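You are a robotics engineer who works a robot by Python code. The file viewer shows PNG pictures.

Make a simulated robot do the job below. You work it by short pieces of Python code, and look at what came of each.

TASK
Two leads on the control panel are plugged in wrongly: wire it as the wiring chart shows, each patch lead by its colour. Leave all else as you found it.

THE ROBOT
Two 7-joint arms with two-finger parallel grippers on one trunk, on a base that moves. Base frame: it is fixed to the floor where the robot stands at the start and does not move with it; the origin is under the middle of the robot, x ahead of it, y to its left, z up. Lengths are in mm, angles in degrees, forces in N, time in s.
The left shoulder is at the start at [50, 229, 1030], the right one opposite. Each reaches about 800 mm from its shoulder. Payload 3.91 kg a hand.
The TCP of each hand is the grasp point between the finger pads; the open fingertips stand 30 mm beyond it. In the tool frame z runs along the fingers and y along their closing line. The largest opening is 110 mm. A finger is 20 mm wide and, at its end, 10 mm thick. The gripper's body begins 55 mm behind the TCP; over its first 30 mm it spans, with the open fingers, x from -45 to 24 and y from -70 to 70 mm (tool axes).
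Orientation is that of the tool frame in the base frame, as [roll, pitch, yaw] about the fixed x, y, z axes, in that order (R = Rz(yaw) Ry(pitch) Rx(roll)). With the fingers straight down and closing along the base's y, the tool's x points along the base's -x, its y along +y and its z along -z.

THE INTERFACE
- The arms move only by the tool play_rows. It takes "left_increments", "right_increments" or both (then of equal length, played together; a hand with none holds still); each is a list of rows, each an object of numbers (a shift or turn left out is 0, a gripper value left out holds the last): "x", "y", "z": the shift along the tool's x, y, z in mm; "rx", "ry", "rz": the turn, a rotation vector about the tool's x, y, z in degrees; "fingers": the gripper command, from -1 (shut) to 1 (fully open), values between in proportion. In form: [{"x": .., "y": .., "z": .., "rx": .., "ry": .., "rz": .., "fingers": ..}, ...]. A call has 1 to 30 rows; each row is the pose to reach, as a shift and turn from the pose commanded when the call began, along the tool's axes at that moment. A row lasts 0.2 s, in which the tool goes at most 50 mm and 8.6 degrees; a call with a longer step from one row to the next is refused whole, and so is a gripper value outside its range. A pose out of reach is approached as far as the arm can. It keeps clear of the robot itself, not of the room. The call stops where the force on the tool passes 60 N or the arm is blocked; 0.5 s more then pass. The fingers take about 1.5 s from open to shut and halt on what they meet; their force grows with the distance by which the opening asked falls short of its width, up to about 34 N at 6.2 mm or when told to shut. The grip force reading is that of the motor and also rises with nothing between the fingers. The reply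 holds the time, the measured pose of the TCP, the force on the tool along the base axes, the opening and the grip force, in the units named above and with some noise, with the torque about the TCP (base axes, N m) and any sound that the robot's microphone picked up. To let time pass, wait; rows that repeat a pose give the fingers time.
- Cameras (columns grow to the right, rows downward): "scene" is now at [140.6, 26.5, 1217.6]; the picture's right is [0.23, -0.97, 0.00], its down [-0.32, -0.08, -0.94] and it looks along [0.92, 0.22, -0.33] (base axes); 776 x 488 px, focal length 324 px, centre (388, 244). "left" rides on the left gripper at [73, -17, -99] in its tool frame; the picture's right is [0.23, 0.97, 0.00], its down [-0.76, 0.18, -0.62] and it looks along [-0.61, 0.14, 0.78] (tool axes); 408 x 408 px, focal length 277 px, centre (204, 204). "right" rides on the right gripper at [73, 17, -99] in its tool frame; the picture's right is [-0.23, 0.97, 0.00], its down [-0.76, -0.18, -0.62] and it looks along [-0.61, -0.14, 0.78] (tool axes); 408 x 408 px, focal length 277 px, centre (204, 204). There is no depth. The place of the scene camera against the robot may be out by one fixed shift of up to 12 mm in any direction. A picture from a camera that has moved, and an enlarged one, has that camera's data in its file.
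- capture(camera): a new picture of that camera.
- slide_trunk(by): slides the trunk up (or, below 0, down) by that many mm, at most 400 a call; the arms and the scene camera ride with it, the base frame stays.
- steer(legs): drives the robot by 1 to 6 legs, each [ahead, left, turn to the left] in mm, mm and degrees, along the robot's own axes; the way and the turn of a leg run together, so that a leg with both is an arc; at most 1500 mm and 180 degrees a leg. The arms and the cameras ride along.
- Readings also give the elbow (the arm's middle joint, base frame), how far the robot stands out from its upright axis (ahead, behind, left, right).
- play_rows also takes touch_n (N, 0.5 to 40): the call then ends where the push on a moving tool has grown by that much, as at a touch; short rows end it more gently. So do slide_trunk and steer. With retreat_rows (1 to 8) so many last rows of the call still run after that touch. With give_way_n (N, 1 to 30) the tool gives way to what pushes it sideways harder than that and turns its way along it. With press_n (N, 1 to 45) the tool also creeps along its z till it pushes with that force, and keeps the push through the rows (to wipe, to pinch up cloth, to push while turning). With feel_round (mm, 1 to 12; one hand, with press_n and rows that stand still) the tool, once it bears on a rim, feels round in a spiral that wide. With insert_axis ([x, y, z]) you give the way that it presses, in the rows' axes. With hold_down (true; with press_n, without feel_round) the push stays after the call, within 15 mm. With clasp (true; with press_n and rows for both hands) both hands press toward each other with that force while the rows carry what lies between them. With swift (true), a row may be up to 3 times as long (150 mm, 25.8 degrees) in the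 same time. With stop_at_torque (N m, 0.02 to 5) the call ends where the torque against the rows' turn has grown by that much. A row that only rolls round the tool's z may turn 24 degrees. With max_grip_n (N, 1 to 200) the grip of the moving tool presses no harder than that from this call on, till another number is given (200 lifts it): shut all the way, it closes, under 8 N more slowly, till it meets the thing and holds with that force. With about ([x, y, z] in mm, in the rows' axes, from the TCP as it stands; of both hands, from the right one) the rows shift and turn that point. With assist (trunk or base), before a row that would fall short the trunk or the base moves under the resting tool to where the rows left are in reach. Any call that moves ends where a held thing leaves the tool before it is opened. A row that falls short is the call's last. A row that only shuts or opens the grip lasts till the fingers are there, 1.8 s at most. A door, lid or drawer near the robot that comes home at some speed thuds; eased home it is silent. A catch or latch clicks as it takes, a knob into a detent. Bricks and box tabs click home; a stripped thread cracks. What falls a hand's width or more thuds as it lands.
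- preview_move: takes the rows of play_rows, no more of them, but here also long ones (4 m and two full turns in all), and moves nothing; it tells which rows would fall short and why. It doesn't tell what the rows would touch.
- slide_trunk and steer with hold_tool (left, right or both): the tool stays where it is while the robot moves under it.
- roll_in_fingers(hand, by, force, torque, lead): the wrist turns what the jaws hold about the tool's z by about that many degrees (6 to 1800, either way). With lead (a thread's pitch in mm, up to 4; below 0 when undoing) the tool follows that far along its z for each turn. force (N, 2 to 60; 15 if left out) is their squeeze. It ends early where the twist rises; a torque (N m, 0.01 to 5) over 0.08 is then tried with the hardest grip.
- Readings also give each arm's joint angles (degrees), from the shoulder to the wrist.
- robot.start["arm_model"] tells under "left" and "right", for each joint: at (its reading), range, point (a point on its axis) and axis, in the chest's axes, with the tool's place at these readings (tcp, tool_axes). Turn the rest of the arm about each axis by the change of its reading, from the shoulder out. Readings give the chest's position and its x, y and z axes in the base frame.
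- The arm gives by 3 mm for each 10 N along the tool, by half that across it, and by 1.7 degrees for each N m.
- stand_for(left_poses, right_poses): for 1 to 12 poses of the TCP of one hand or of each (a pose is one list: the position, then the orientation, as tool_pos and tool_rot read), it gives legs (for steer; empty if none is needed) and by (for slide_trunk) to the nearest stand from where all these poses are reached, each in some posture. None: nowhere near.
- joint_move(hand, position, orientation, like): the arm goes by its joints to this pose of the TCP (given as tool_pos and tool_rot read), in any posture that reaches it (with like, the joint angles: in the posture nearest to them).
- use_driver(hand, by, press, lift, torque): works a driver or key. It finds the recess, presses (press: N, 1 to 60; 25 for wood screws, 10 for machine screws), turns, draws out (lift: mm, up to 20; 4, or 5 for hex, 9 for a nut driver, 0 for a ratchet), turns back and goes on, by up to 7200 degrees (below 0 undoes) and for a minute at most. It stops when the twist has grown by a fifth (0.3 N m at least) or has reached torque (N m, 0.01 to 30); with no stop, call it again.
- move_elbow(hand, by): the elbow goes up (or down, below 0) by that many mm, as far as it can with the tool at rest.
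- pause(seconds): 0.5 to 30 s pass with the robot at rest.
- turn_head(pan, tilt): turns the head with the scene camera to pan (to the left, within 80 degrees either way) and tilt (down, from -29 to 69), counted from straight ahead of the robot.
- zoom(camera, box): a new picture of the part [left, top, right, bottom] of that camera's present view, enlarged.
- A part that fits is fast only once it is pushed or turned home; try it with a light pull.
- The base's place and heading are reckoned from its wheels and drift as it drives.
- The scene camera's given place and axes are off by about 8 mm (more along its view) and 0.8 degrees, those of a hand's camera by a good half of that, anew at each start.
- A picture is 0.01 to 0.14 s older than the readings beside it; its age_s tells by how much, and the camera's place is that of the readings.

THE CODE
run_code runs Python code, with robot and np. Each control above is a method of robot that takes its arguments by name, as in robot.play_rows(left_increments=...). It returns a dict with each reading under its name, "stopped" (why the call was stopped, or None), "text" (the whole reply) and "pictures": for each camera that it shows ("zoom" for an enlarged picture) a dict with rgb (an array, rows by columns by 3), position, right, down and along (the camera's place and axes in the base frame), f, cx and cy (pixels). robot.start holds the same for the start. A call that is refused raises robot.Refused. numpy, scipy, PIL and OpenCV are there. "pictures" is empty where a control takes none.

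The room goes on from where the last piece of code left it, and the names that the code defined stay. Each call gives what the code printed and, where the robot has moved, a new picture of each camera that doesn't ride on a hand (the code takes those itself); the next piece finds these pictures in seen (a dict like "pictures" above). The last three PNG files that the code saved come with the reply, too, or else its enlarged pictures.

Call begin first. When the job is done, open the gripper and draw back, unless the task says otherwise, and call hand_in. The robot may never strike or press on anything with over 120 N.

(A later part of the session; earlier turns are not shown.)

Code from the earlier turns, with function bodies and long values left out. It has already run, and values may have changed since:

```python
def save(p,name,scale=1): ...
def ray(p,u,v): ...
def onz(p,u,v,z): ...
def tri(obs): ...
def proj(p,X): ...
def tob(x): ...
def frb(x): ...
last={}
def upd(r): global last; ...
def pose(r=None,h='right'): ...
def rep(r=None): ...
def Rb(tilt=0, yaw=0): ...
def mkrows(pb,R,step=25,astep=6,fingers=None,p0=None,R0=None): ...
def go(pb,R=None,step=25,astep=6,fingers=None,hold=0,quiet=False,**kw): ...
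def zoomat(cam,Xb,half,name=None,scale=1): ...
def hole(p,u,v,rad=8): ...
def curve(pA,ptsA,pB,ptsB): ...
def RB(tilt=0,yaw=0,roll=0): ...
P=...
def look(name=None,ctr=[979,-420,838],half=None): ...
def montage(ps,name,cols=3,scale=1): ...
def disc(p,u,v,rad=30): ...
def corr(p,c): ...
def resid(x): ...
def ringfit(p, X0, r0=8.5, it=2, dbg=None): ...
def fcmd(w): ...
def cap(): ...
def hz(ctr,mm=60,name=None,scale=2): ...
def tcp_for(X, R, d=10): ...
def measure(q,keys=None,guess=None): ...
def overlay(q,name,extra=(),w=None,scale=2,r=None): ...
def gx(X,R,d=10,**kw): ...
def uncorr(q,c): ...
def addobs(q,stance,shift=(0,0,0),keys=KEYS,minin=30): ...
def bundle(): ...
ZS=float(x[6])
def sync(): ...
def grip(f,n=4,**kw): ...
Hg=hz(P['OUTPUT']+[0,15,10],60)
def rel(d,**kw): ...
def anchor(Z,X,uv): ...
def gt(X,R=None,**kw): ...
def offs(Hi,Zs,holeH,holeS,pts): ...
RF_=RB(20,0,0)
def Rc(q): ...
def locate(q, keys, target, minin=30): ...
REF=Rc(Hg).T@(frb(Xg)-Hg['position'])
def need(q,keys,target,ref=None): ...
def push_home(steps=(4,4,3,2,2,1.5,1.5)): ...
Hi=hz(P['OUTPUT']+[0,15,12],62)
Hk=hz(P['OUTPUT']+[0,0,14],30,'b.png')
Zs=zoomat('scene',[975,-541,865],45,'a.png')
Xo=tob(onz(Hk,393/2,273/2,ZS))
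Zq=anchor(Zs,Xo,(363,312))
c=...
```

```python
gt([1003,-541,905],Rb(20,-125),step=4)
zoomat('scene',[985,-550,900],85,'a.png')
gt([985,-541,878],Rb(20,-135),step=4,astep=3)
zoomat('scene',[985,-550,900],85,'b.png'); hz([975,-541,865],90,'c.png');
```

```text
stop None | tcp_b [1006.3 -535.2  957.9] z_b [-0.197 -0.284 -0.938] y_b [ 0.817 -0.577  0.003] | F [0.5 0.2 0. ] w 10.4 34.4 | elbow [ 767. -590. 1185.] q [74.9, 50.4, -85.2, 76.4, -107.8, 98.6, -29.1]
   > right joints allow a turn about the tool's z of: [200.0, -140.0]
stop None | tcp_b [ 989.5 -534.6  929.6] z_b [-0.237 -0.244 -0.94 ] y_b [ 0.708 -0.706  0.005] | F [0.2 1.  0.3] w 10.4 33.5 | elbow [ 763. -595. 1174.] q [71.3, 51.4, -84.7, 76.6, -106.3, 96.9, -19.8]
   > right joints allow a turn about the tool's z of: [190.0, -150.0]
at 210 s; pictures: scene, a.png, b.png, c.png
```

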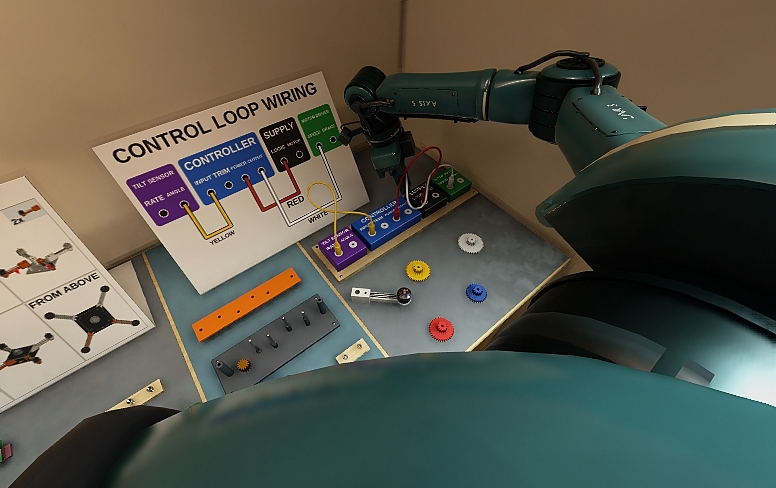

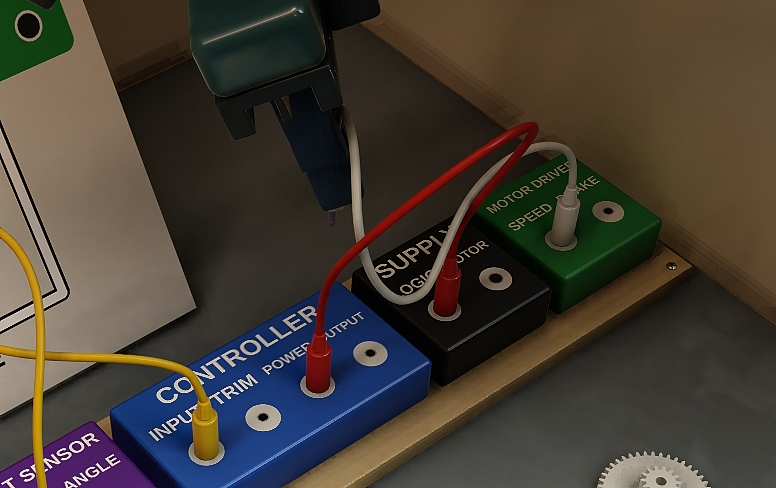

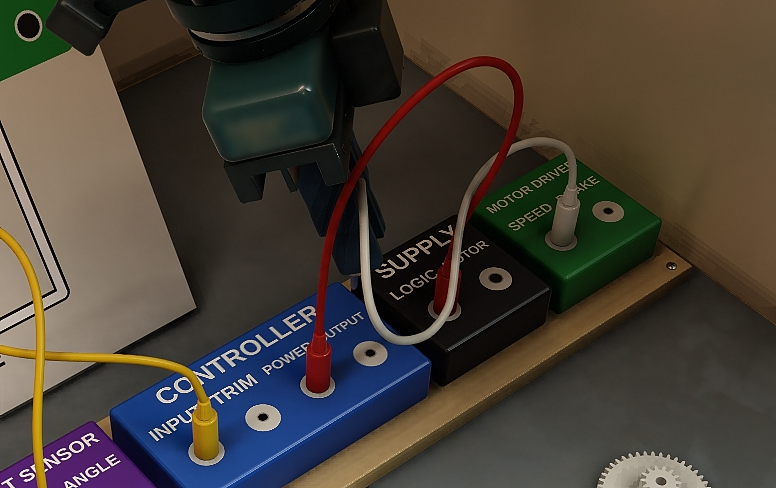

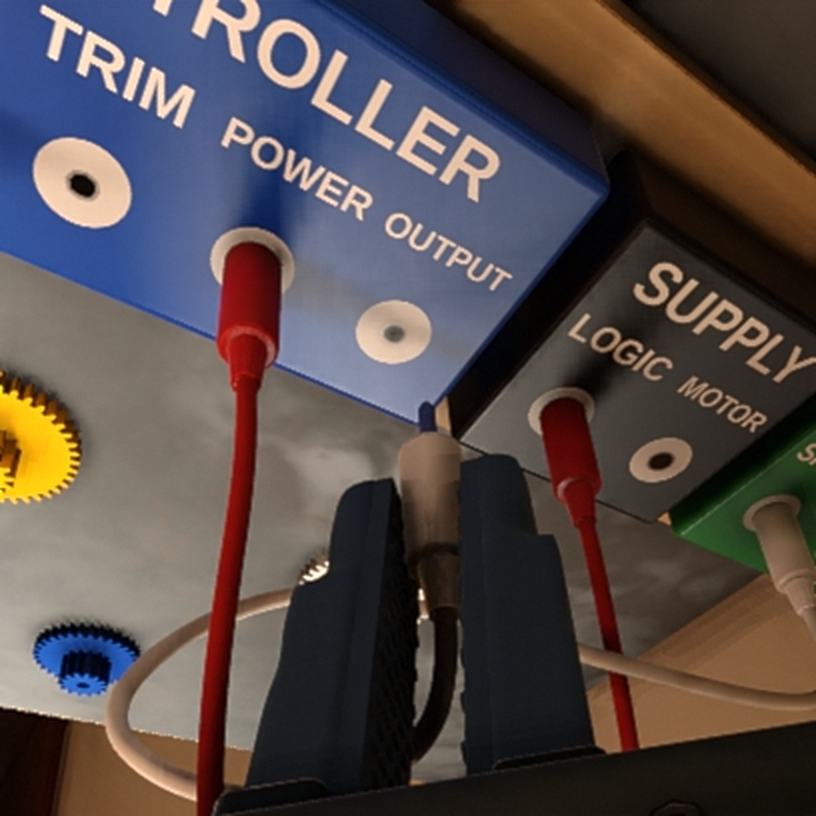

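```python
gt([975,-541,862],Rb(20,-146),step=3,astep=2.5)
REFW=REF+Rc(Hg).T@np.array([0,0,-3.7])
Hi=hz(P['OUTPUT']+[0,15,12],65); d=need(Hi,['TRIM','POWER','OUTPUT'],'OUTPUT',REFW)
rel(d+[0,0,20],step=2,touch_n=4,hold=3)
Hi=hz(P['OUTPUT']+[0,15,12],65); d=need(Hi,['TRIM','POWER','OUTPUT'],'OUTPUT',REFW)
Hk=hz(P['OUTPUT']+[0,0,14],30,'b.png'); Zs=zoomat('scene',[975,-541,865],50,'a.png')
```

```text
stop None | tcp_b [ 979.8 -536.3  914.1] z_b [-0.281 -0.198 -0.939] y_b [ 0.561 -0.828  0.007] | F [ 1.1  0.2 -0.9] w 10.4 34.5 | elbow [ 758. -597. 1167.] q [68.9, 51.4, -83.7, 74.6, -104.2, 96.3, -10.9]
   > right joints allow a turn about the tool's z of: [180.0, -160.0]
rings ['TRIM', 'POWER', 'OUTPUT'] shift [-2.  -1.2 -1.1  0.1]
need [ -2.5  -1.8 -35.4]
stop None | tcp_b [ 977.9 -538.   897.6] z_b [-0.278 -0.197 -0.94 ] y_b [ 0.563 -0.827  0.007] | F [ 0.5 -0.1  0.1] w 10.4 33.9 | elbow [ 758. -592. 1161.] q [67.4, 51.0, -84.1, 73.4, -104.7, 94.3, -11.3]
   > right joints allow a turn about the tool's z of: [180.0, -160.0]
rings ['TRIM', 'POWER', 'OUTPUT'] shift [-2.6 -0.6 -0.3  0. ]
need [ -0.5   0.2 -19.4]
at 214 s; pictures: scene, b.png, a.png
```

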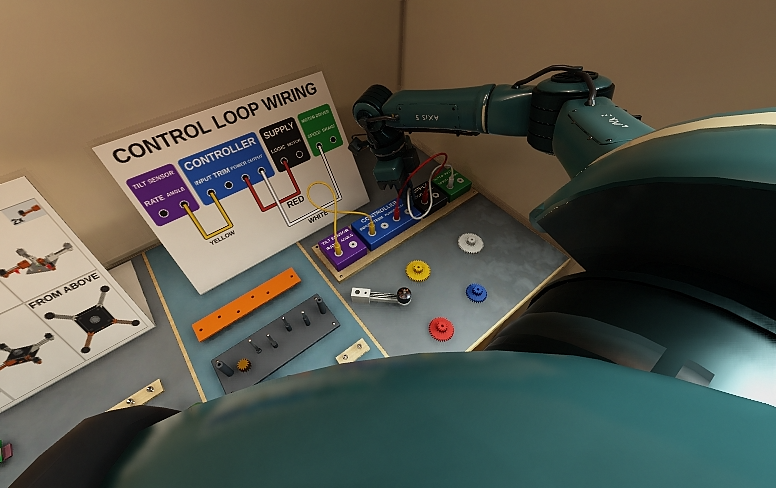

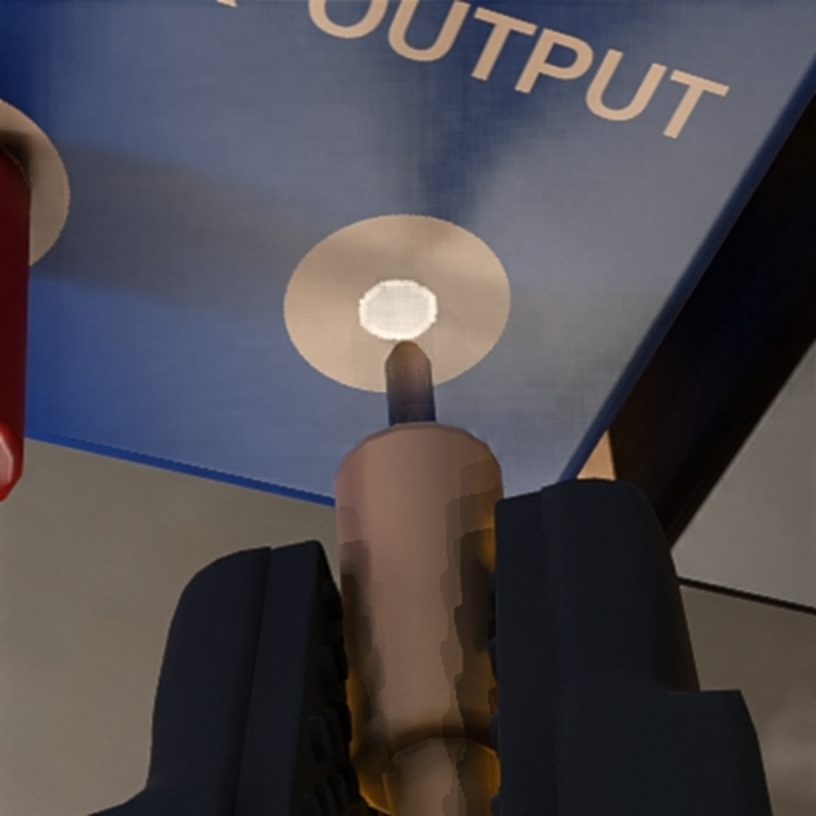

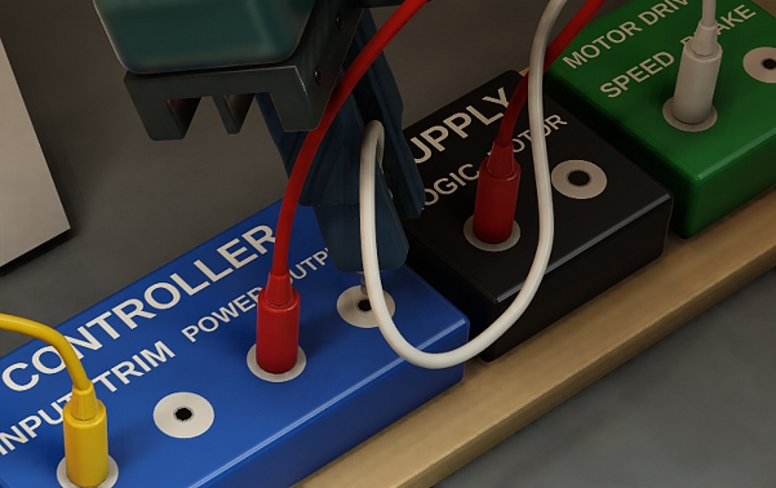

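```python
o=offs(Hk,Zs,(398,309),(365,305),[('tip',(407,350),(365,290))])
r=rel([-0.1,0.5,-3.5],step=1,touch_n=3,hold=2)
Hk=hz(P['OUTPUT']+[0,0,12],30,'c.png')
r=rel([0,0,-5.5],step=1,touch_n=5,hold=2)
if not r['stopped']: push_home()
Hk=hz(P['OUTPUT']+[0,0,12],30,'b.png'); Zs=zoomat('scene',[975,-541,865],50,'a.png')
Hi=hz(P['OUTPUT']+[0,15,12],65); d=need(Hi,['TRIM','POWER'],'OUTPUT',REFW)
```

```text
tip [ 0.8 -0.2  5.3] [0.1 0.1]
stop None | tcp_b [ 976.4 -536.6  894.7] z_b [-0.278 -0.197 -0.94 ] y_b [ 0.563 -0.827  0.007] | F [-0.1  0.   0.3] w 10.4 33.8 | elbow [ 757. -594. 1157.] q [67.0, 50.9, -84.2, 73.3, -104.9, 93.9, -11.2]
   > right joints allow a turn about the tool's z of: [180.0, -160.0]
stop None | tcp_b [ 977.1 -538.   889.6] z_b [-0.28  -0.199 -0.939] y_b [ 0.564 -0.826  0.007] | F [-0.6 -0.7  0.8] w 10.4 34.0 | elbow [ 760. -589. 1157.] q [66.7, 50.5, -84.3, 72.6, -105.0, 93.4, -11.4]
   > right joints allow a turn about the tool's z of: [180.0, -160.0]
stop None | tcp_b [ 977.5 -538.1  886.6] z_b [-0.283 -0.198 -0.938] y_b [ 0.56  -0.829  0.007] | F [ 1.2 -0.5  2.7] w 10.4 33.4 | elbow [ 757. -590. 1154.] q [66.3, 50.2, -84.4, 72.1, -105.2, 93.0, -11.5]
   > right joints allow a turn about the tool's z of: [180.0, -160.0]
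stop None | tcp_b [ 978.2 -538.1  884.8] z_b [-0.28  -0.197 -0.94 ] y_b [ 0.56  -0.829  0.007] | F [-1.8 -0.6  8.1] w 10.4 34.1 | elbow [ 760. -588. 1153.] q [66.1, 50.1, -84.4, 71.8, -105.2, 92.7, -11.6]
   > right joints allow a turn about the tool's z of: [180.0, -160.0]
stop None | tcp_b [ 977.9 -537.7  883.7] z_b [-0.281 -0.197 -0.939] y_b [ 0.56  -0.829  0.007] | F [-2.3 -1.8 11.4] w 10.4 34.3 | elbow [ 761. -590. 1155.] q [66.0, 49.9, -84.4, 71.5, -105.3, 92.7, -11.6]
   > right joints allow a turn about the tool's z of: [180.0, -160.0]
stop None | tcp_b [ 977.2 -537.   882.6] z_b [-0.281 -0.197 -0.939] y_b [ 0.56  -0.829  0.007] | F [-2.  -2.8  9.2] w 10.4 34.2 | elbow [ 759. -587. 1150.] q [65.7, 49.7, -84.5, 71.1, -105.4, 92.3, -11.7]
   > right joints allow a turn about the tool's z of: [180.0, -160.0]
   > heard: snap
rings ['TRIM', 'POWER'] shift [-1.4 -0.4 -0.  -0.2]
need [ 0.2  0.  -1.3]
at 222 s; pictures: scene, c.png, b.png, a.png
```

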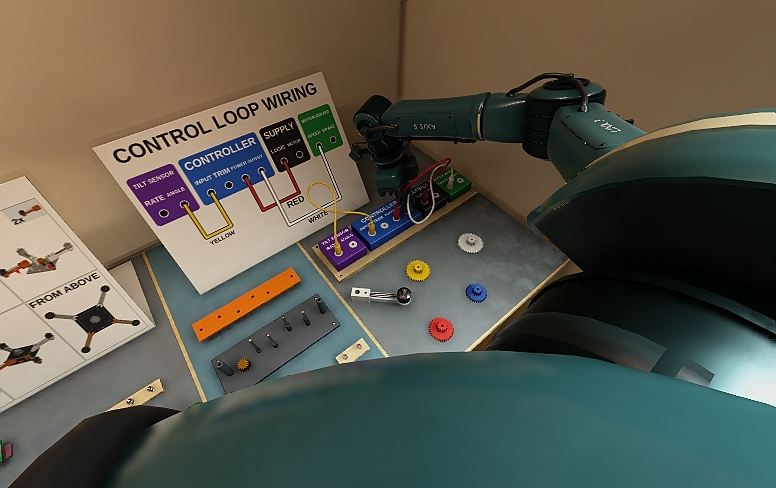

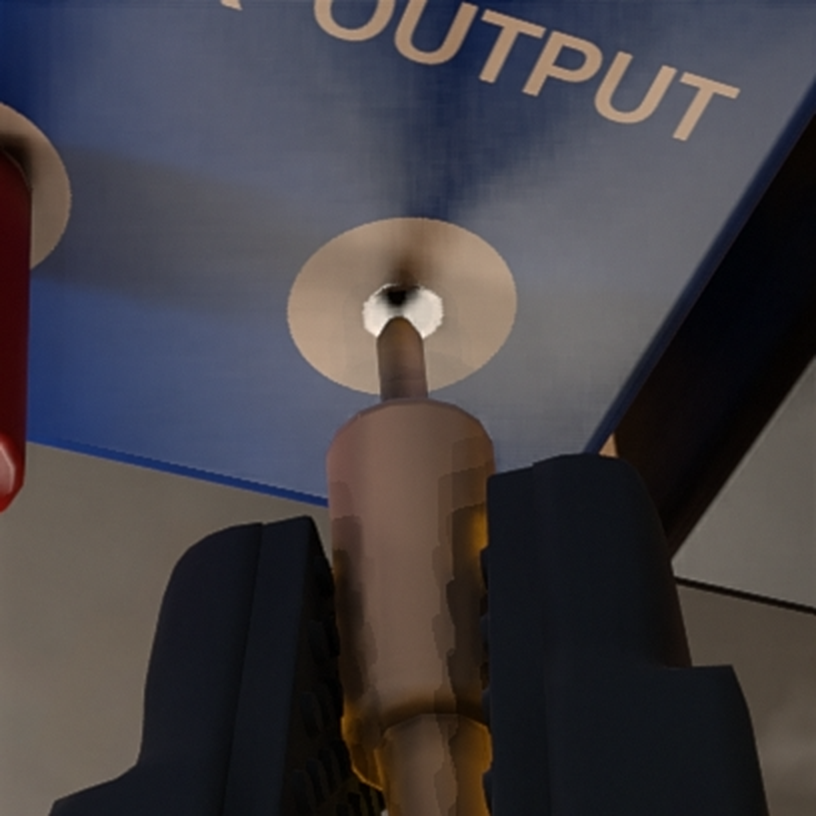

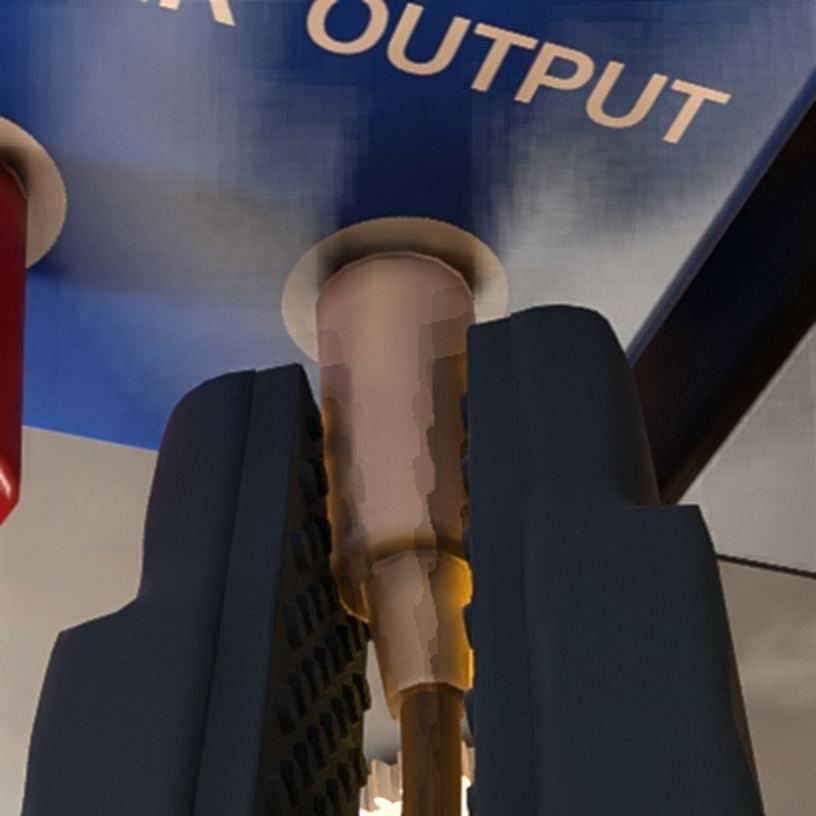

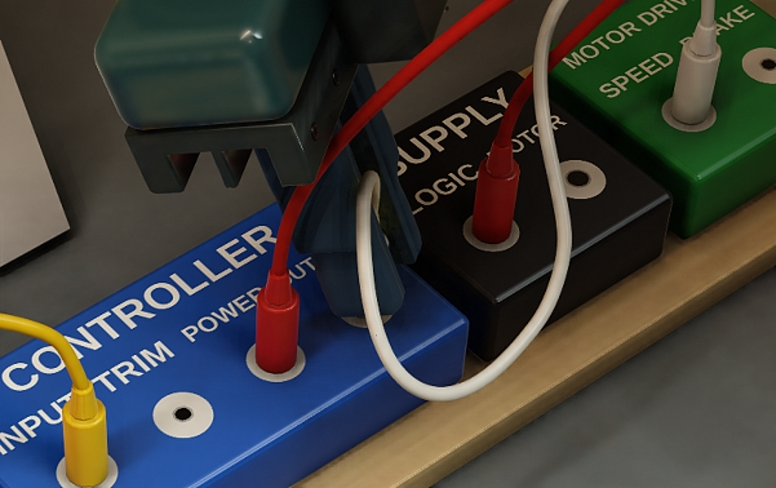

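```python
for _ in range(2):
    r=rel([0,0,-2],step=1,hold=2)
    if r['right_wrist_force'][2]>17: break
Hi=hz(P['OUTPUT']+[0,15,12],65); d=need(Hi,['TRIM','POWER'],'OUTPUT',REFW)
rel([0,0,6],step=1.5,hold=1)
grip(fcmd(19),4)
rel([8,4,16],step=3)
rel([26,8,28],step=4,hold=2)
Hk=hz(P['OUTPUT']+[0,0,12],60,'b.png')
rel([25,10,50],step=6)
go([1040,-500,1080],RB(0,0,170),step=12)
Zs=zoomat('scene',[975,-530,890],110,'a.png')
```

```text
stop None | tcp_b [ 977.6 -539.1  880. ] z_b [-0.281 -0.197 -0.939] y_b [ 0.56  -0.829  0.007] | F [-3.1 -1.9  9.3] w 10.4 34.3 | elbow [ 759. -587. 1150.] q [65.6, 49.6, -84.5, 71.0, -105.4, 92.2, -11.8]
   > right joints allow a turn about the tool's z of: [180.0, -160.0]
stop None | tcp_b [ 977.6 -539.1  879.9] z_b [-0.283 -0.198 -0.938] y_b [ 0.558 -0.83   0.007] | F [-3.2 -2.5 16. ] w 10.4 33.8 | elbow [ 762. -587. 1152.] q [65.6, 49.5, -84.5, 70.7, -105.4, 92.2, -11.8]
   > right joints allow a turn about the tool's z of: [180.0, -160.0]
rings ['TRIM', 'POWER'] shift [-0.8  0.7  0.6 -0.2]
need [ 0.1  0.1 -0.5]
stop None | tcp_b [ 977.4 -539.3  880. ] z_b [-0.277 -0.193 -0.941] y_b [ 0.561 -0.828  0.005] | F [-0.6 -1.6  2. ] w 10.4 33.8 | elbow [ 760. -588. 1150.] q [65.6, 50.0, -84.4, 71.5, -105.3, 92.0, -11.7]
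   > right joints allow a turn about the tool's z of: [180.0, -160.0]
stop None | tcp_b [ 978.1 -536.5  878.2] z_b [-0.277 -0.193 -0.941] y_b [ 0.561 -0.828  0.005] | F [-0.6  0.2  0.1] w 19.5 0.0 | elbow [ 760. -588. 1150.] q [65.5, 49.8, -84.4, 71.4, -105.4, 91.9, -11.7]
   > right joints allow a turn about the tool's z of: [180.0, -160.0]
stop None | tcp_b [ 984.9 -533.8  893.9] z_b [-0.277 -0.193 -0.941] y_b [ 0.561 -0.828  0.005] | F [-0.1 -0.2 -0.5] w 19.5 0.2 | elbow [ 767. -585. 1156.] q [67.3, 49.2, -83.9, 71.2, -104.9, 94.0, -11.7]
   > right joints allow a turn about the tool's z of: [180.0, -160.0]
stop None | tcp_b [1011.3 -526.5  923.1] z_b [-0.277 -0.193 -0.941] y_b [ 0.561 -0.828  0.005] | F [-0.9 -0.6 -0.9] w 19.5 0.1 | elbow [ 782. -573. 1163.] q [71.0, 45.4, -83.2, 66.1, -104.5, 97.6, -13.7]
   > right joints allow a turn about the tool's z of: [190.0, -160.0]
stop None | tcp_b [1035.9 -515.3  973.4] z_b [-0.277 -0.193 -0.941] y_b [ 0.561 -0.828  0.005] | F [ 0.  -1.   0.2] w 19.5 0.2 | elbow [ 801. -558. 1183.] q [76.6, 41.8, -82.2, 61.6, -103.7, 103.3, -15.6]
   > right joints allow a turn about the tool's z of: [190.0, -150.0]
stop None | tcp_b [1040.2 -499.4 1078.2] z_b [ 0.005  0.004 -1.   ] y_b [ 0.174 -0.985 -0.003] | F [-0.   0.4  0.4] w 19.5 0.1 | elbow [ 762. -602. 1214.] q [81.3, 53.2, -70.9, 79.3, -97.3, 100.6, 14.1]
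   > right joints allow a turn about the tool's z of: [160.0, -180.0]
at 235 s; pictures: scene, b.png, a.png
```

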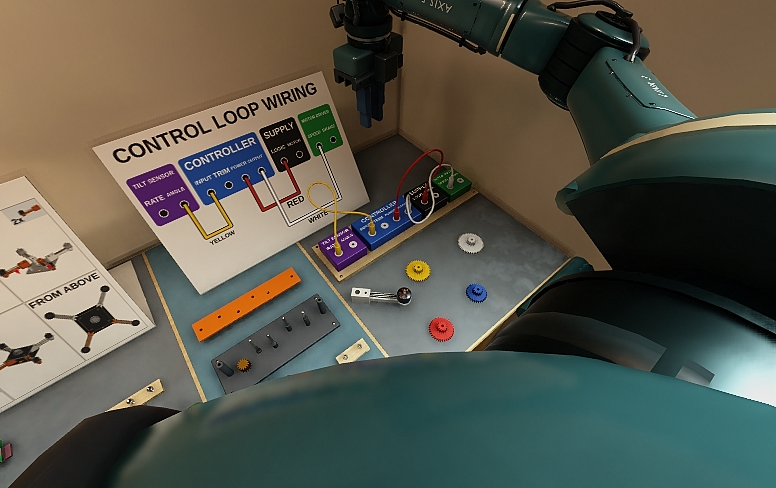

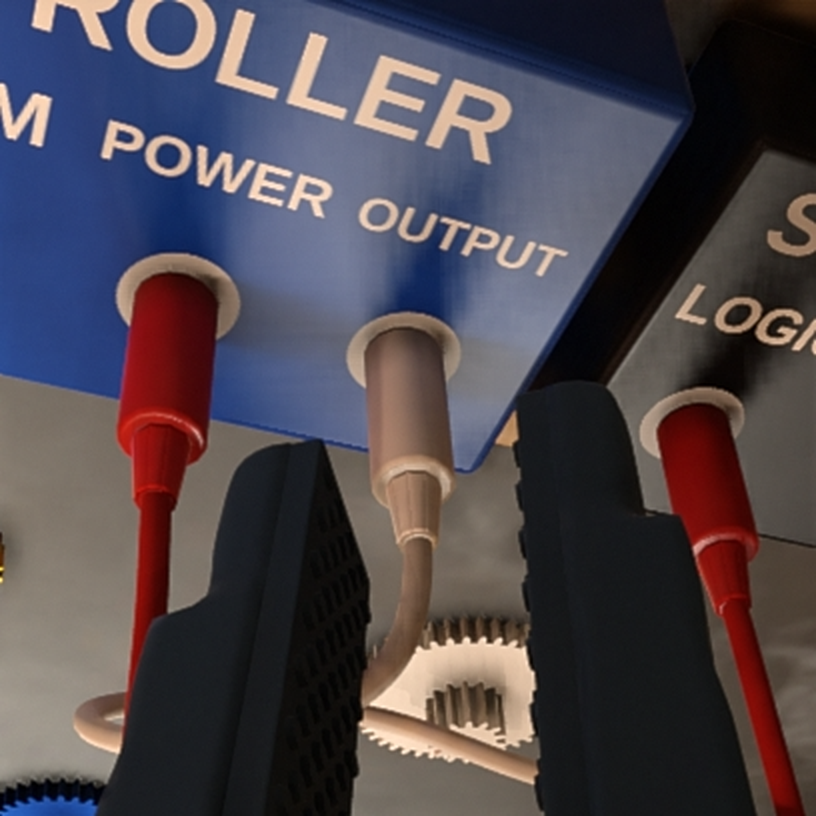

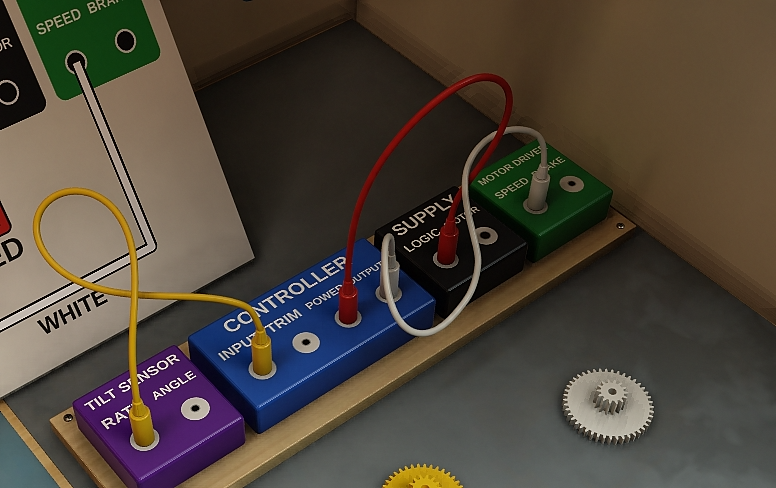

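```python
go([990,-420,1085],RB(0,0,170),step=15)
go([945,-360,1060],RB(0,0,90),astep=8,step=15)
go([925,-353,1040],RB(15,0,0),astep=8); print(last['stands out'])
sync()
gx(P['RATE']+[-42,0,90],RF_,step=12); print(last['stands out'])
gx(P['RATE']+[-18,-1,36],RF_,step=6,touch_n=5,hold=3)
Hi=hz(P['RATE']+[0,-15,15],62); d=need(Hi,['RATE','ANGLE'],'RATE')
rel(d*0.72,step=4,touch_n=5,hold=3)
Hi=hz(P['RATE']+[0,-15,15],62,'a.png'); d=need(Hi,['RATE','ANGLE'],'RATE')
```

```text
stop None | tcp_b [ 989.1 -419.9 1082.2] z_b [ 0.005  0.003 -1.   ] y_b [ 0.174 -0.985 -0.002] | F [-0.4  0.  -0.2] w 19.5 0.0 | elbow [ 760. -605. 1218.] q [81.6, 54.0, -72.3, 98.4, -93.4, 101.3, 32.6]
   > right joints allow a turn about the tool's z of: [140.0, -200.0]
stop None | tcp_b [ 943.2 -358.  1056.5] z_b [ 0.007  0.002 -1.   ] y_b [1.    0.005 0.007] | F [-0.5  0.4  0.8] w 19.5 0.1 | elbow [ 764. -599. 1200.] q [78.4, 52.0, -73.7, 111.2, -94.3, 99.0, -33.2]
   > right joints allow a turn about the tool's z of: [200.0, -140.0]
stop None | tcp_b [ 923.2 -352.7 1038.6] z_b [ 0.264 -0.002 -0.965] y_b [ 0.002  1.    -0.002] | F [0.5 0.1 0.4] w 19.5 0.1 | elbow [ 737. -616. 1206.] q [78.3, 58.6, -80.1, 126.7, -109.0, 87.6, -113.3]
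   > right joints allow a turn about the tool's z of: [300.0, -60.0]
[437.0, 295.0, 505.0, 545.0]
stop None | tcp_b [ 927.  -352.4  949.6] z_b [ 0.339  0.005 -0.941] y_b [-0.     1.     0.005] | F [-0.2 -0.4 -0.7] w 19.5 0.1 | elbow [ 731. -620. 1173.] q [68.7, 58.6, -88.6, 124.8, -127.4, 75.1, -109.7]
   > right joints allow a turn about the tool's z of: [330.0, -70.0]
[435.0, 295.0, 505.0, 542.0]
stop None | tcp_b [ 951.3 -351.9  895.2] z_b [ 0.335  0.005 -0.942] y_b [-0.002  1.     0.005] | F [ 0.3  0.4 -0.7] w 19.5 0.0 | elbow [ 738. -604. 1149.] q [63.9, 54.3, -90.9, 114.9, -132.3, 68.4, -111.4]
   > right joints allow a turn about the tool's z of: [330.0, -90.0]
rings ['RATE', 'ANGLE'] shift [-1.2 -1.5 -0.2  0. ]
need [ 16.8  -1.5 -19.7]
stop None | tcp_b [ 965.8 -352.9  882. ] z_b [ 0.339  0.005 -0.941] y_b [-0.     1.     0.005] | F [-0.1 -0.4 -0.9] w 19.5 0.1 | elbow [ 743. -599. 1144.] q [63.1, 52.5, -91.2, 110.8, -132.6, 66.3, -112.8]
   > right joints allow a turn about the tool's z of: [330.0, -80.0]
rings ['RATE', 'ANGLE'] shift [-2.  -1.5 -0.5 -0.1]
need [ 4.1 -0.7 -5.8]
at 250 s; pictures: scene, a.png
```

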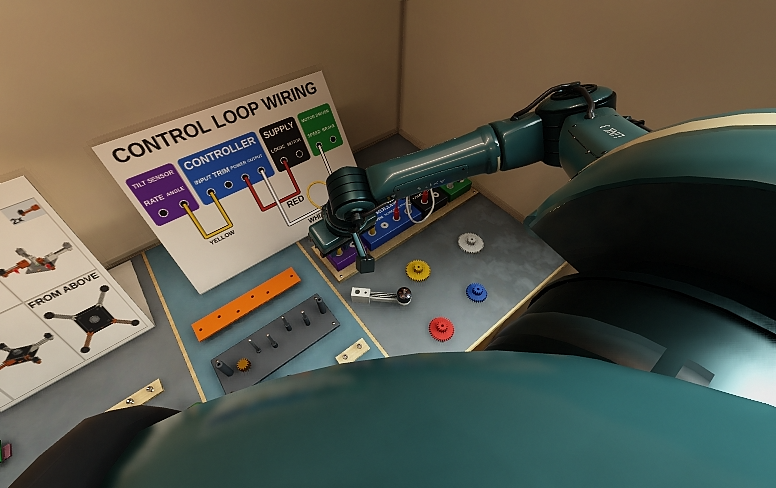

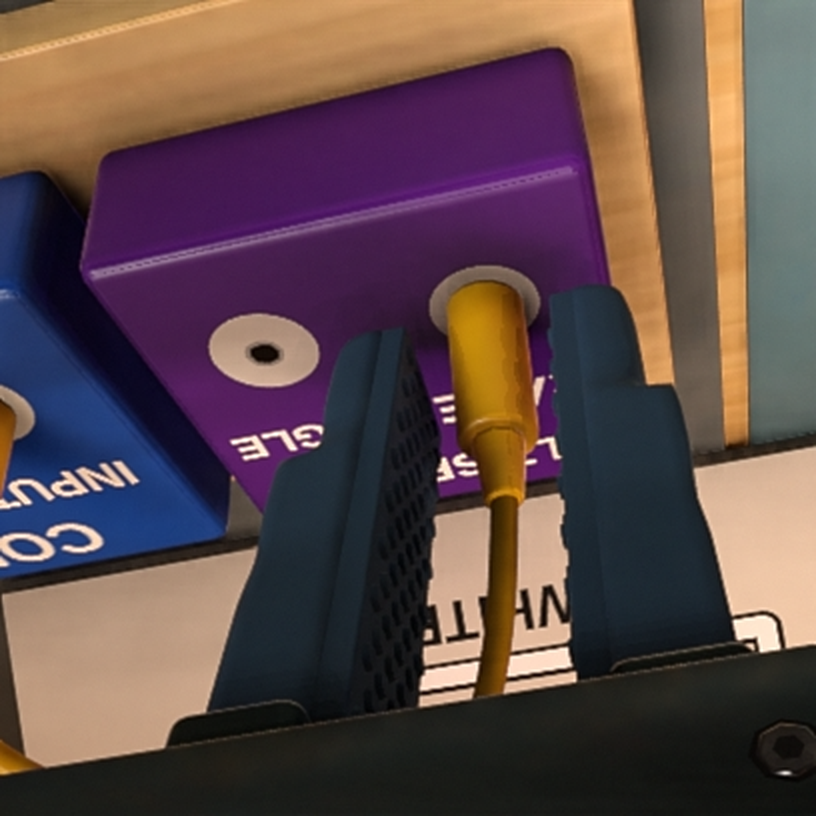

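```python
rel(d+[0,0,1.5],step=2,touch_n=4,hold=3)
Hi=hz(P['RATE']+[0,-15,15],62); d=need(Hi,['RATE','ANGLE'],'RATE')
ok=np.abs(d-[0,0,-1.5]).max()<1.6 and not last['stopped']
if ok:
    grip(-1,5); upd(robot.pause(seconds=1.5)); rep()
    Hg3=hz(P['RATE']+[0,-15,15],62); Xg=locate(Hg3,['RATE','ANGLE'],'RATE'); REFY=Rc(Hg3).T@(frb(Xg)-Hg3['position']); print(REFY,REF)
    if abs(last['right_grip_width']-10.4)<1:
        rel([0,0,27],step=1.5,hold=3)
        Hj=hz(P['RATE']+[0,-15,18],62); d=need(Hj,['RATE','ANGLE'],'ANGLE',REFY)
        Hk=hz(P['RATE']+[0,0,24],30,'a.png')
        rel([d[0],d[1],0],step=4,hold=3)
        Hj=hz(P['ANGLE']+[0,0,18],64); d=need(Hj,['RATE','ANGLE','INPUT'],'ANGLE',REFY)
        Hk=hz(P['ANGLE']+[0,0,24],30,'b.png'); Zs=zoomat('scene',P['ANGLE']+[0,0,25],50,'c.png')
else: save(Hi,'a.png',2)
```

```text
stop None | tcp_b [ 968.6 -355.   877.3] z_b [ 0.339  0.005 -0.941] y_b [-0.     1.     0.005] | F [-0.   0.4 -0.3] w 19.5 0.1 | elbow [ 743. -596. 1142.] q [62.8, 52.0, -91.3, 109.5, -132.6, 65.6, -113.2]
   > right joints allow a turn about the tool's z of: [330.0, -80.0]
rings ['RATE', 'ANGLE'] shift [-0.7 -0.8  0.7 -0.1]
need [ 0.9  0.1 -1.7]
stop None | tcp_b [ 968.4 -354.8  877.3] z_b [ 0.339  0.005 -0.941] y_b [-0.     1.     0.005] | F [-0.2  0.9  0.9] w 10.3 33.8 | elbow [ 743. -596. 1142.] q [62.8, 52.0, -91.2, 109.5, -132.6, 65.5, -113.2]
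   > right joints allow a turn about the tool's z of: [330.0, -80.0]
stop None | tcp_b [ 968.4 -354.8  877.3] z_b [ 0.337  0.006 -0.941] y_b [0.001 1.    0.007] | F [-0.   1.7 -0.4] w 10.4 34.0 | elbow [ 743. -596. 1142.] q [62.8, 52.0, -91.2, 109.5, -132.6, 65.6, -113.3]
rings ['RATE', 'ANGLE'] shift [-0.8 -0.7  0.8 -0.3]
[ -2.26122479 -30.60686133 159.55343257] [ -2.20516691 -29.72261561 157.78044415]
stop None | tcp_b [ 966.5 -354.2  903.6] z_b [ 0.34   0.004 -0.94 ] y_b [0.002 1.    0.005] | F [-0.7 -1.2 -0.5] w 10.4 33.7 | elbow [ 744. -602. 1154.] q [65.3, 53.3, -89.8, 112.4, -129.8, 68.6, -113.9]
   > right joints allow a turn about the tool's z of: [330.0, -80.0]
   > heard: pop
rings ['RATE', 'ANGLE'] shift [-1.9  0.4 -0.3  0.1]
need [ -1.  -35.5 -26.3]
stop None | tcp_b [ 966.4 -390.   903.1] z_b [ 0.34   0.004 -0.94 ] y_b [0.002 1.    0.005] | F [-0.1 -0.8 -0.8] w 10.4 34.6 | elbow [ 722. -618. 1162.] q [65.0, 58.7, -89.6, 112.3, -128.1, 65.2, -118.5]
   > right joints allow a turn about the tool's z of: [340.0, -60.0]
rings ['RATE', 'ANGLE', 'INPUT'] shift [-0.7 -0.9 -0.1  0. ]
need [  0.2  -0.4 -25.9]
at 261 s; pictures: scene, a.png, b.png, c.png
```

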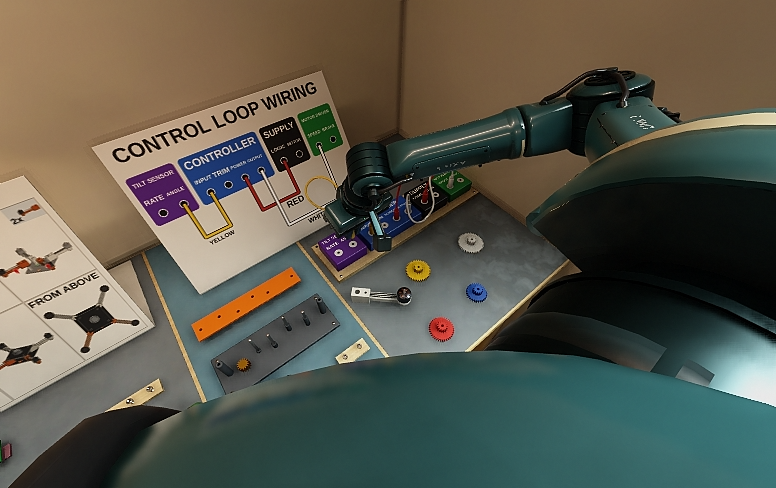

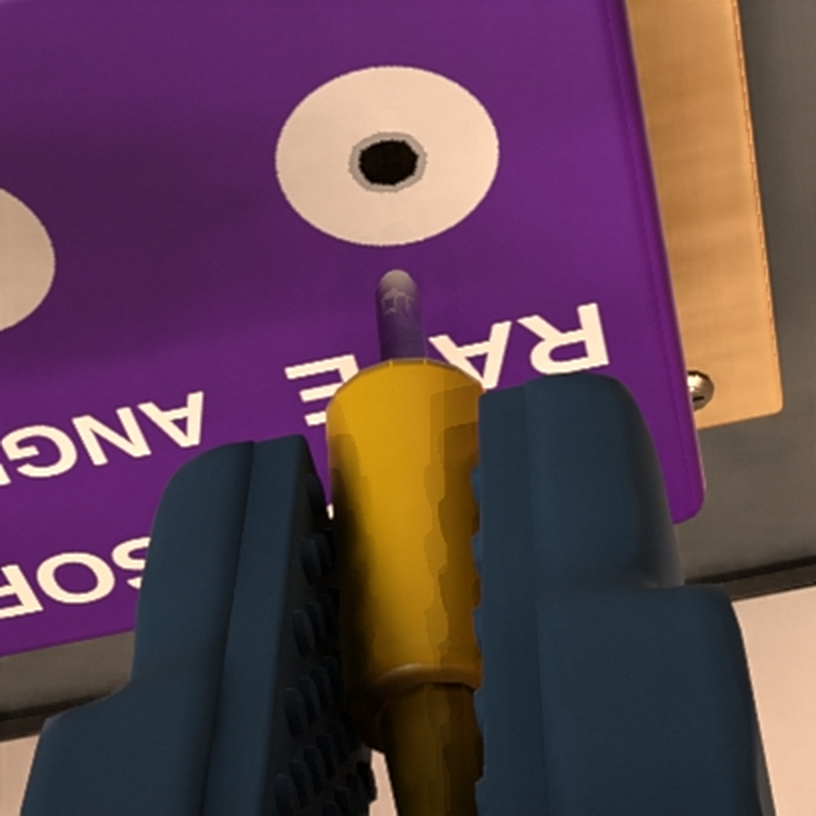

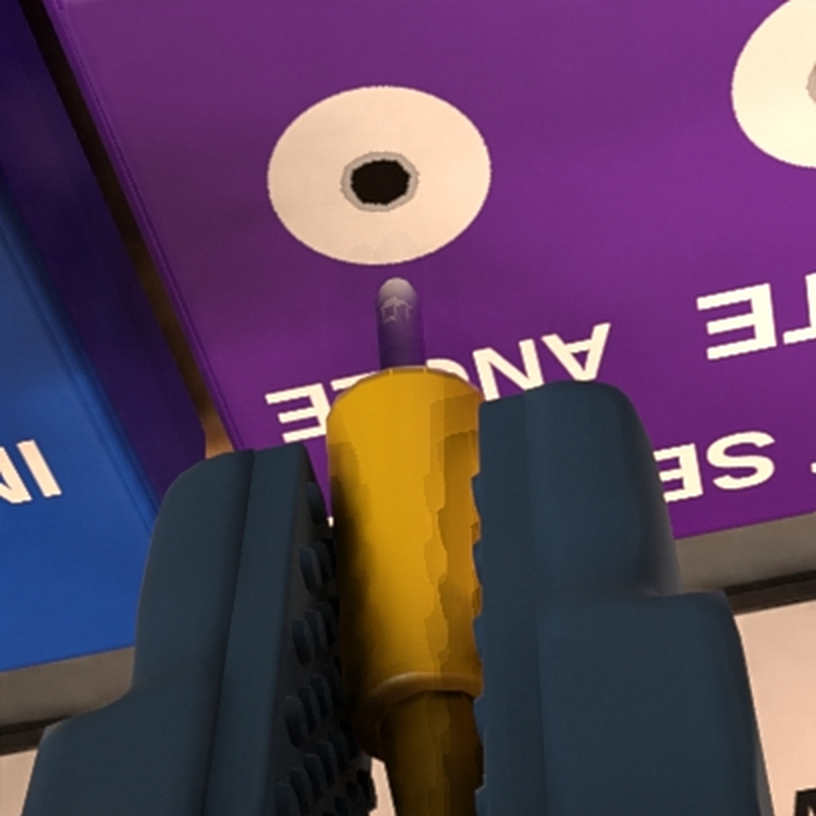

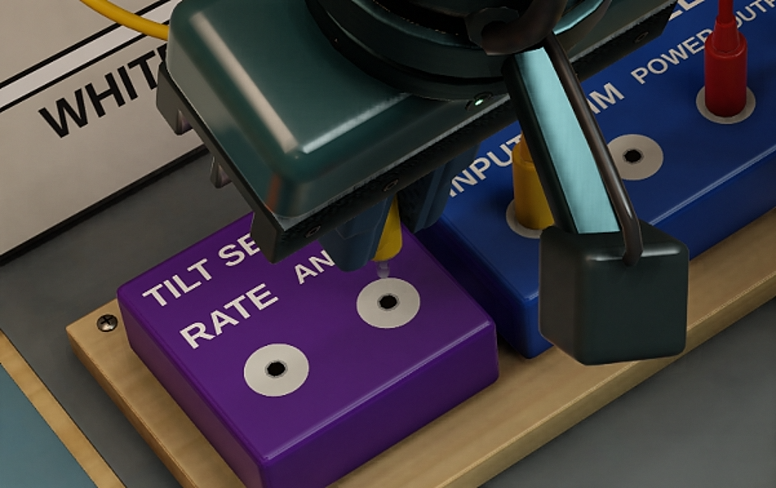

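```python
rel([d[0],d[1],-9.5],step=2,touch_n=3,hold=3)
Hj=hz(P['ANGLE']+[0,0,15],64); d=need(Hj,['RATE','ANGLE','INPUT'],'ANGLE',REFY)
Hk=hz(P['ANGLE']+[0,0,14],30,'a.png')
r=rel([d[0],d[1],-1],step=1,touch_n=4,hold=1)
r=rel([0,0,-5.5],step=1,touch_n=5,hold=2)
if not r['stopped']:
    push_home()
    for _ in range(3):
        if last['right_wrist_force'][2]>15: break
        r=rel([0,0,-2],step=1,hold=2)
Hj=hz(P['ANGLE']+[0,0,15],64,'b.png'); d=need(Hj,['RATE','INPUT'],'ANGLE',REFY)
```

```text
stop None | tcp_b [ 966.1 -390.9  894.2] z_b [ 0.335  0.005 -0.942] y_b [-0.     1.     0.005] | F [-0.1 -0.3 -0.5] w 10.4 34.0 | elbow [ 725. -616. 1158.] q [64.0, 58.3, -90.0, 111.4, -129.1, 64.1, -118.4]
   > right joints allow a turn about the tool's z of: [340.0, -60.0]
rings ['RATE', 'ANGLE', 'INPUT'] shift [-1.5 -0.   0.5 -0.1]
need [  0.3   0.2 -16.8]
stop None | tcp_b [ 968.1 -389.3  893.3] z_b [ 0.339  0.004 -0.941] y_b [0.002 1.    0.005] | F [-0.1  0.  -0.2] w 10.4 34.2 | elbow [ 724. -615. 1158.] q [64.0, 58.1, -90.0, 111.1, -129.2, 64.1, -118.3]
   > right joints allow a turn about the tool's z of: [340.0, -60.0]
stop None | tcp_b [ 967.5 -390.4  887.9] z_b [ 0.339  0.004 -0.941] y_b [0.002 1.    0.005] | F [-0.2 -0.4  1.5] w 10.4 34.0 | elbow [ 723. -618. 1158.] q [63.5, 57.9, -90.2, 110.6, -129.7, 63.5, -118.2]
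   > right joints allow a turn about the tool's z of: [340.0, -60.0]
stop None | tcp_b [ 967.6 -390.2  885.1] z_b [ 0.339  0.004 -0.941] y_b [0.002 1.    0.005] | F [-1.1  0.7  3.2] w 10.4 34.5 | elbow [ 725. -617. 1156.] q [63.1, 57.7, -90.4, 110.3, -130.1, 63.0, -118.1]
   > right joints allow a turn about the tool's z of: [340.0, -60.0]
stop None | tcp_b [ 967.  -390.4  883. ] z_b [ 0.34   0.004 -0.94 ] y_b [0.002 1.    0.005] | F [ 0.1 -0.7  6.8] w 10.4 34.0 | elbow [ 723. -617. 1153.] q [62.8, 57.6, -90.4, 110.0, -130.4, 62.8, -118.0]
   > right joints allow a turn about the tool's z of: [340.0, -60.0]
stop None | tcp_b [ 967.8 -390.5  880.3] z_b [ 0.342  0.003 -0.94 ] y_b [-0.001  1.     0.003] | F [-1.8 -1.1  9.4] w 10.4 33.8 | elbow [ 725. -618. 1150.] q [62.7, 57.5, -90.4, 109.9, -130.7, 62.6, -117.9]
   > right joints allow a turn about the tool's z of: [340.0, -60.0]
stop None | tcp_b [ 966.9 -390.6  878.3] z_b [ 0.342  0.003 -0.94 ] y_b [-0.001  1.     0.003] | F [-1.  -1.1  8.9] w 10.4 33.9 | elbow [ 723. -615. 1151.] q [62.3, 57.4, -90.6, 109.6, -131.1, 62.3, -117.8]
   > right joints allow a turn about the tool's z of: [340.0, -60.0]
   > heard: snap
stop None | tcp_b [ 967.4 -390.7  876.5] z_b [ 0.342  0.003 -0.94 ] y_b [-0.001  1.     0.003] | F [-1.4 -1.6  9.1] w 10.4 34.2 | elbow [ 726. -614. 1152.] q [62.2, 57.3, -90.6, 109.4, -131.3, 62.1, -117.8]
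   > right joints allow a turn about the tool's z of: [340.0, -60.0]
stop None | tcp_b [ 967.4 -390.7  876.5] z_b [ 0.344  0.001 -0.939] y_b [0.001 1.    0.002] | F [-1.9 -2.2 12.9] w 10.4 33.8 | elbow [ 721. -614. 1151.] q [62.1, 57.2, -90.6, 109.4, -131.4, 62.1, -117.7]
   > right joints allow a turn about the tool's z of: [340.0, -60.0]
stop None | tcp_b [ 967.3 -390.6  876.4] z_b [ 0.345  0.001 -0.938] y_b [0.001 1.    0.002] | F [-3.2 -2.1 16.5] w 10.4 33.6 | elbow [ 721. -614. 1151.] q [62.1, 57.2, -90.6, 109.4, -131.5, 62.1, -117.7]
   > right joints allow a turn about the tool's z of: [340.0, -60.0]
rings ['RATE', 'INPUT'] shift [-0.8 -1.   0.1 -0.1]
need [-0.1 -0.   0.3]
at 273 s; pictures: scene, a.png, b.png
```

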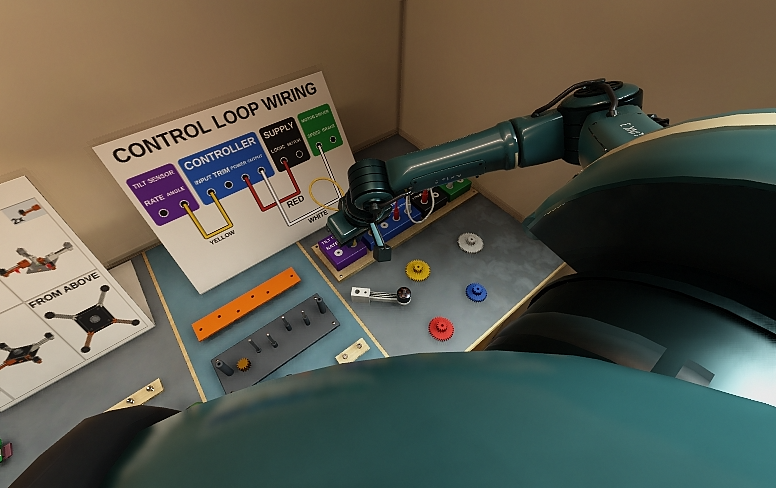

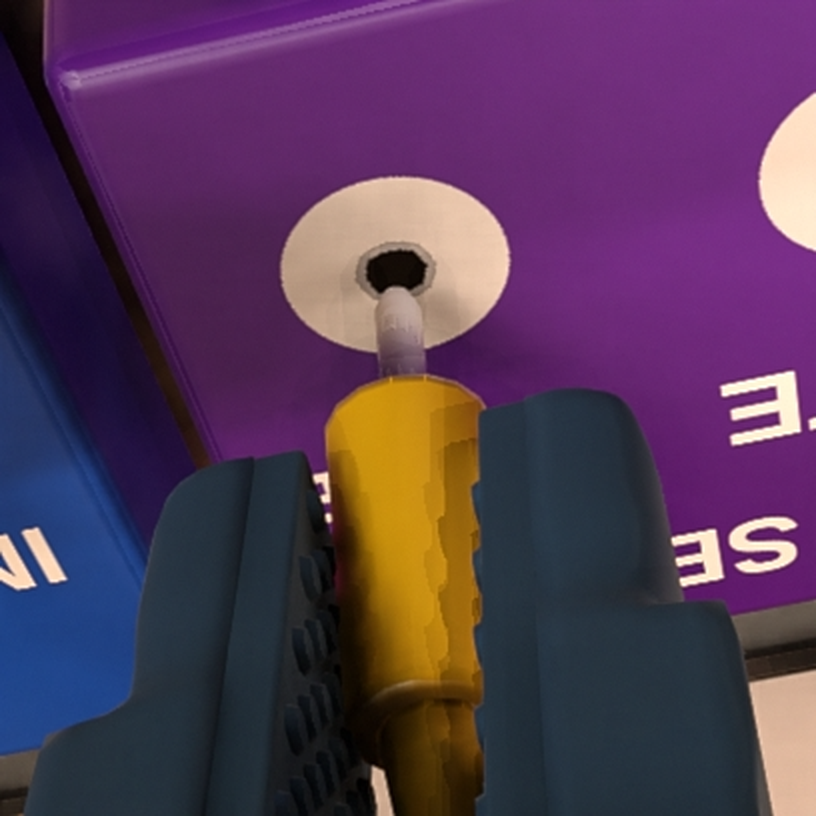

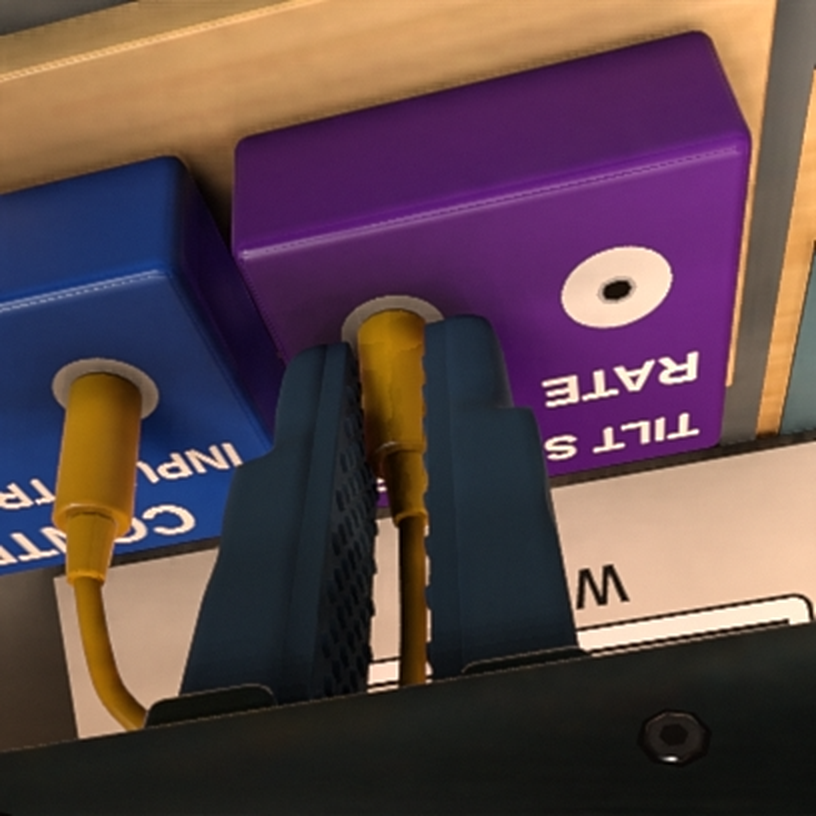

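```python
rel([0,0,6],step=1.5,hold=1)
grip(fcmd(22),4)
rel([-18,0,22],step=4,hold=2)
Hj=hz(P['ANGLE']+[0,0,15],64,'a.png')
rel([-30,10,70],step=8)
go([900,-370,1080],RB(5,0,0),step=12); print(last['stands out'])
go([900,-440,1110],RB(0,0,0),step=12,hold=2); print(last['stands out'])
W1=hz([960,-560,900],130,'b.png')
Z6=zoomat('scene',[975,-530,890],110,'c.png')
```

```text
stop None | tcp_b [ 967.4 -390.7  876.5] z_b [ 0.342  0.005 -0.94 ] y_b [-0.002  1.     0.005] | F [ 0.1 -0.3  3.6] w 10.4 33.3 | elbow [ 724. -611. 1150.] q [62.2, 57.3, -90.6, 109.5, -131.3, 62.2, -117.8]
   > right joints allow a turn about the tool's z of: [340.0, -60.0]
stop None | tcp_b [ 967.4 -390.8  876.6] z_b [ 0.342  0.005 -0.94 ] y_b [-0.002  1.     0.005] | F [0.1 0.6 0. ] w 22.5 0.1 | elbow [ 721. -613. 1151.] q [62.2, 57.3, -90.6, 109.6, -131.4, 62.3, -117.7]
   > right joints allow a turn about the tool's z of: [340.0, -60.0]
stop None | tcp_b [ 948.3 -389.   897. ] z_b [ 0.342  0.005 -0.94 ] y_b [-0.002  1.     0.005] | F [-0.6 -0.3 -0.5] w 22.5 0.1 | elbow [ 714. -623. 1162.] q [63.0, 60.4, -90.0, 115.6, -131.2, 65.0, -116.1]
   > right joints allow a turn about the tool's z of: [340.0, -60.0]
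stop None | tcp_b [ 918.2 -381.1  965.9] z_b [ 0.344  0.006 -0.939] y_b [-0.004  1.     0.005] | F [-0.3  0.3 -0.4] w 22.5 0.1 | elbow [ 700. -636. 1183.] q [68.6, 65.1, -85.8, 127.8, -124.8, 74.6, -113.9]
   > right joints allow a turn about the tool's z of: [330.0, -60.0]
stop None | tcp_b [ 900.6 -368.1 1080.4] z_b [ 0.091  0.003 -0.996] y_b [-0.     1.     0.003] | F [-0.3 -0.3  0.5] w 22.5 0.0 | elbow [ 730. -623. 1219.] q [82.8, 60.3, -75.2, 124.3, -92.7, 96.5, -117.7]
   > right joints allow a turn about the tool's z of: [290.0, -50.0]
[426.0, 295.0, 505.0, 553.0]
stop None | tcp_b [ 901.1 -439.8 1109.2] z_b [ 0.002  0.003 -1.   ] y_b [-0.002  1.     0.003] | F [-0.2  0.5 -1.3] w 22.5 0.1 | elbow [ 691. -646. 1235.] q [88.5, 68.7, -75.0, 117.2, -84.1, 102.1, -131.7]
   > right joints allow a turn about the tool's z of: [300.0, -40.0]
[435.0, 295.0, 504.0, 577.0]
at 284 s; pictures: scene, a.png, b.png, c.png
```

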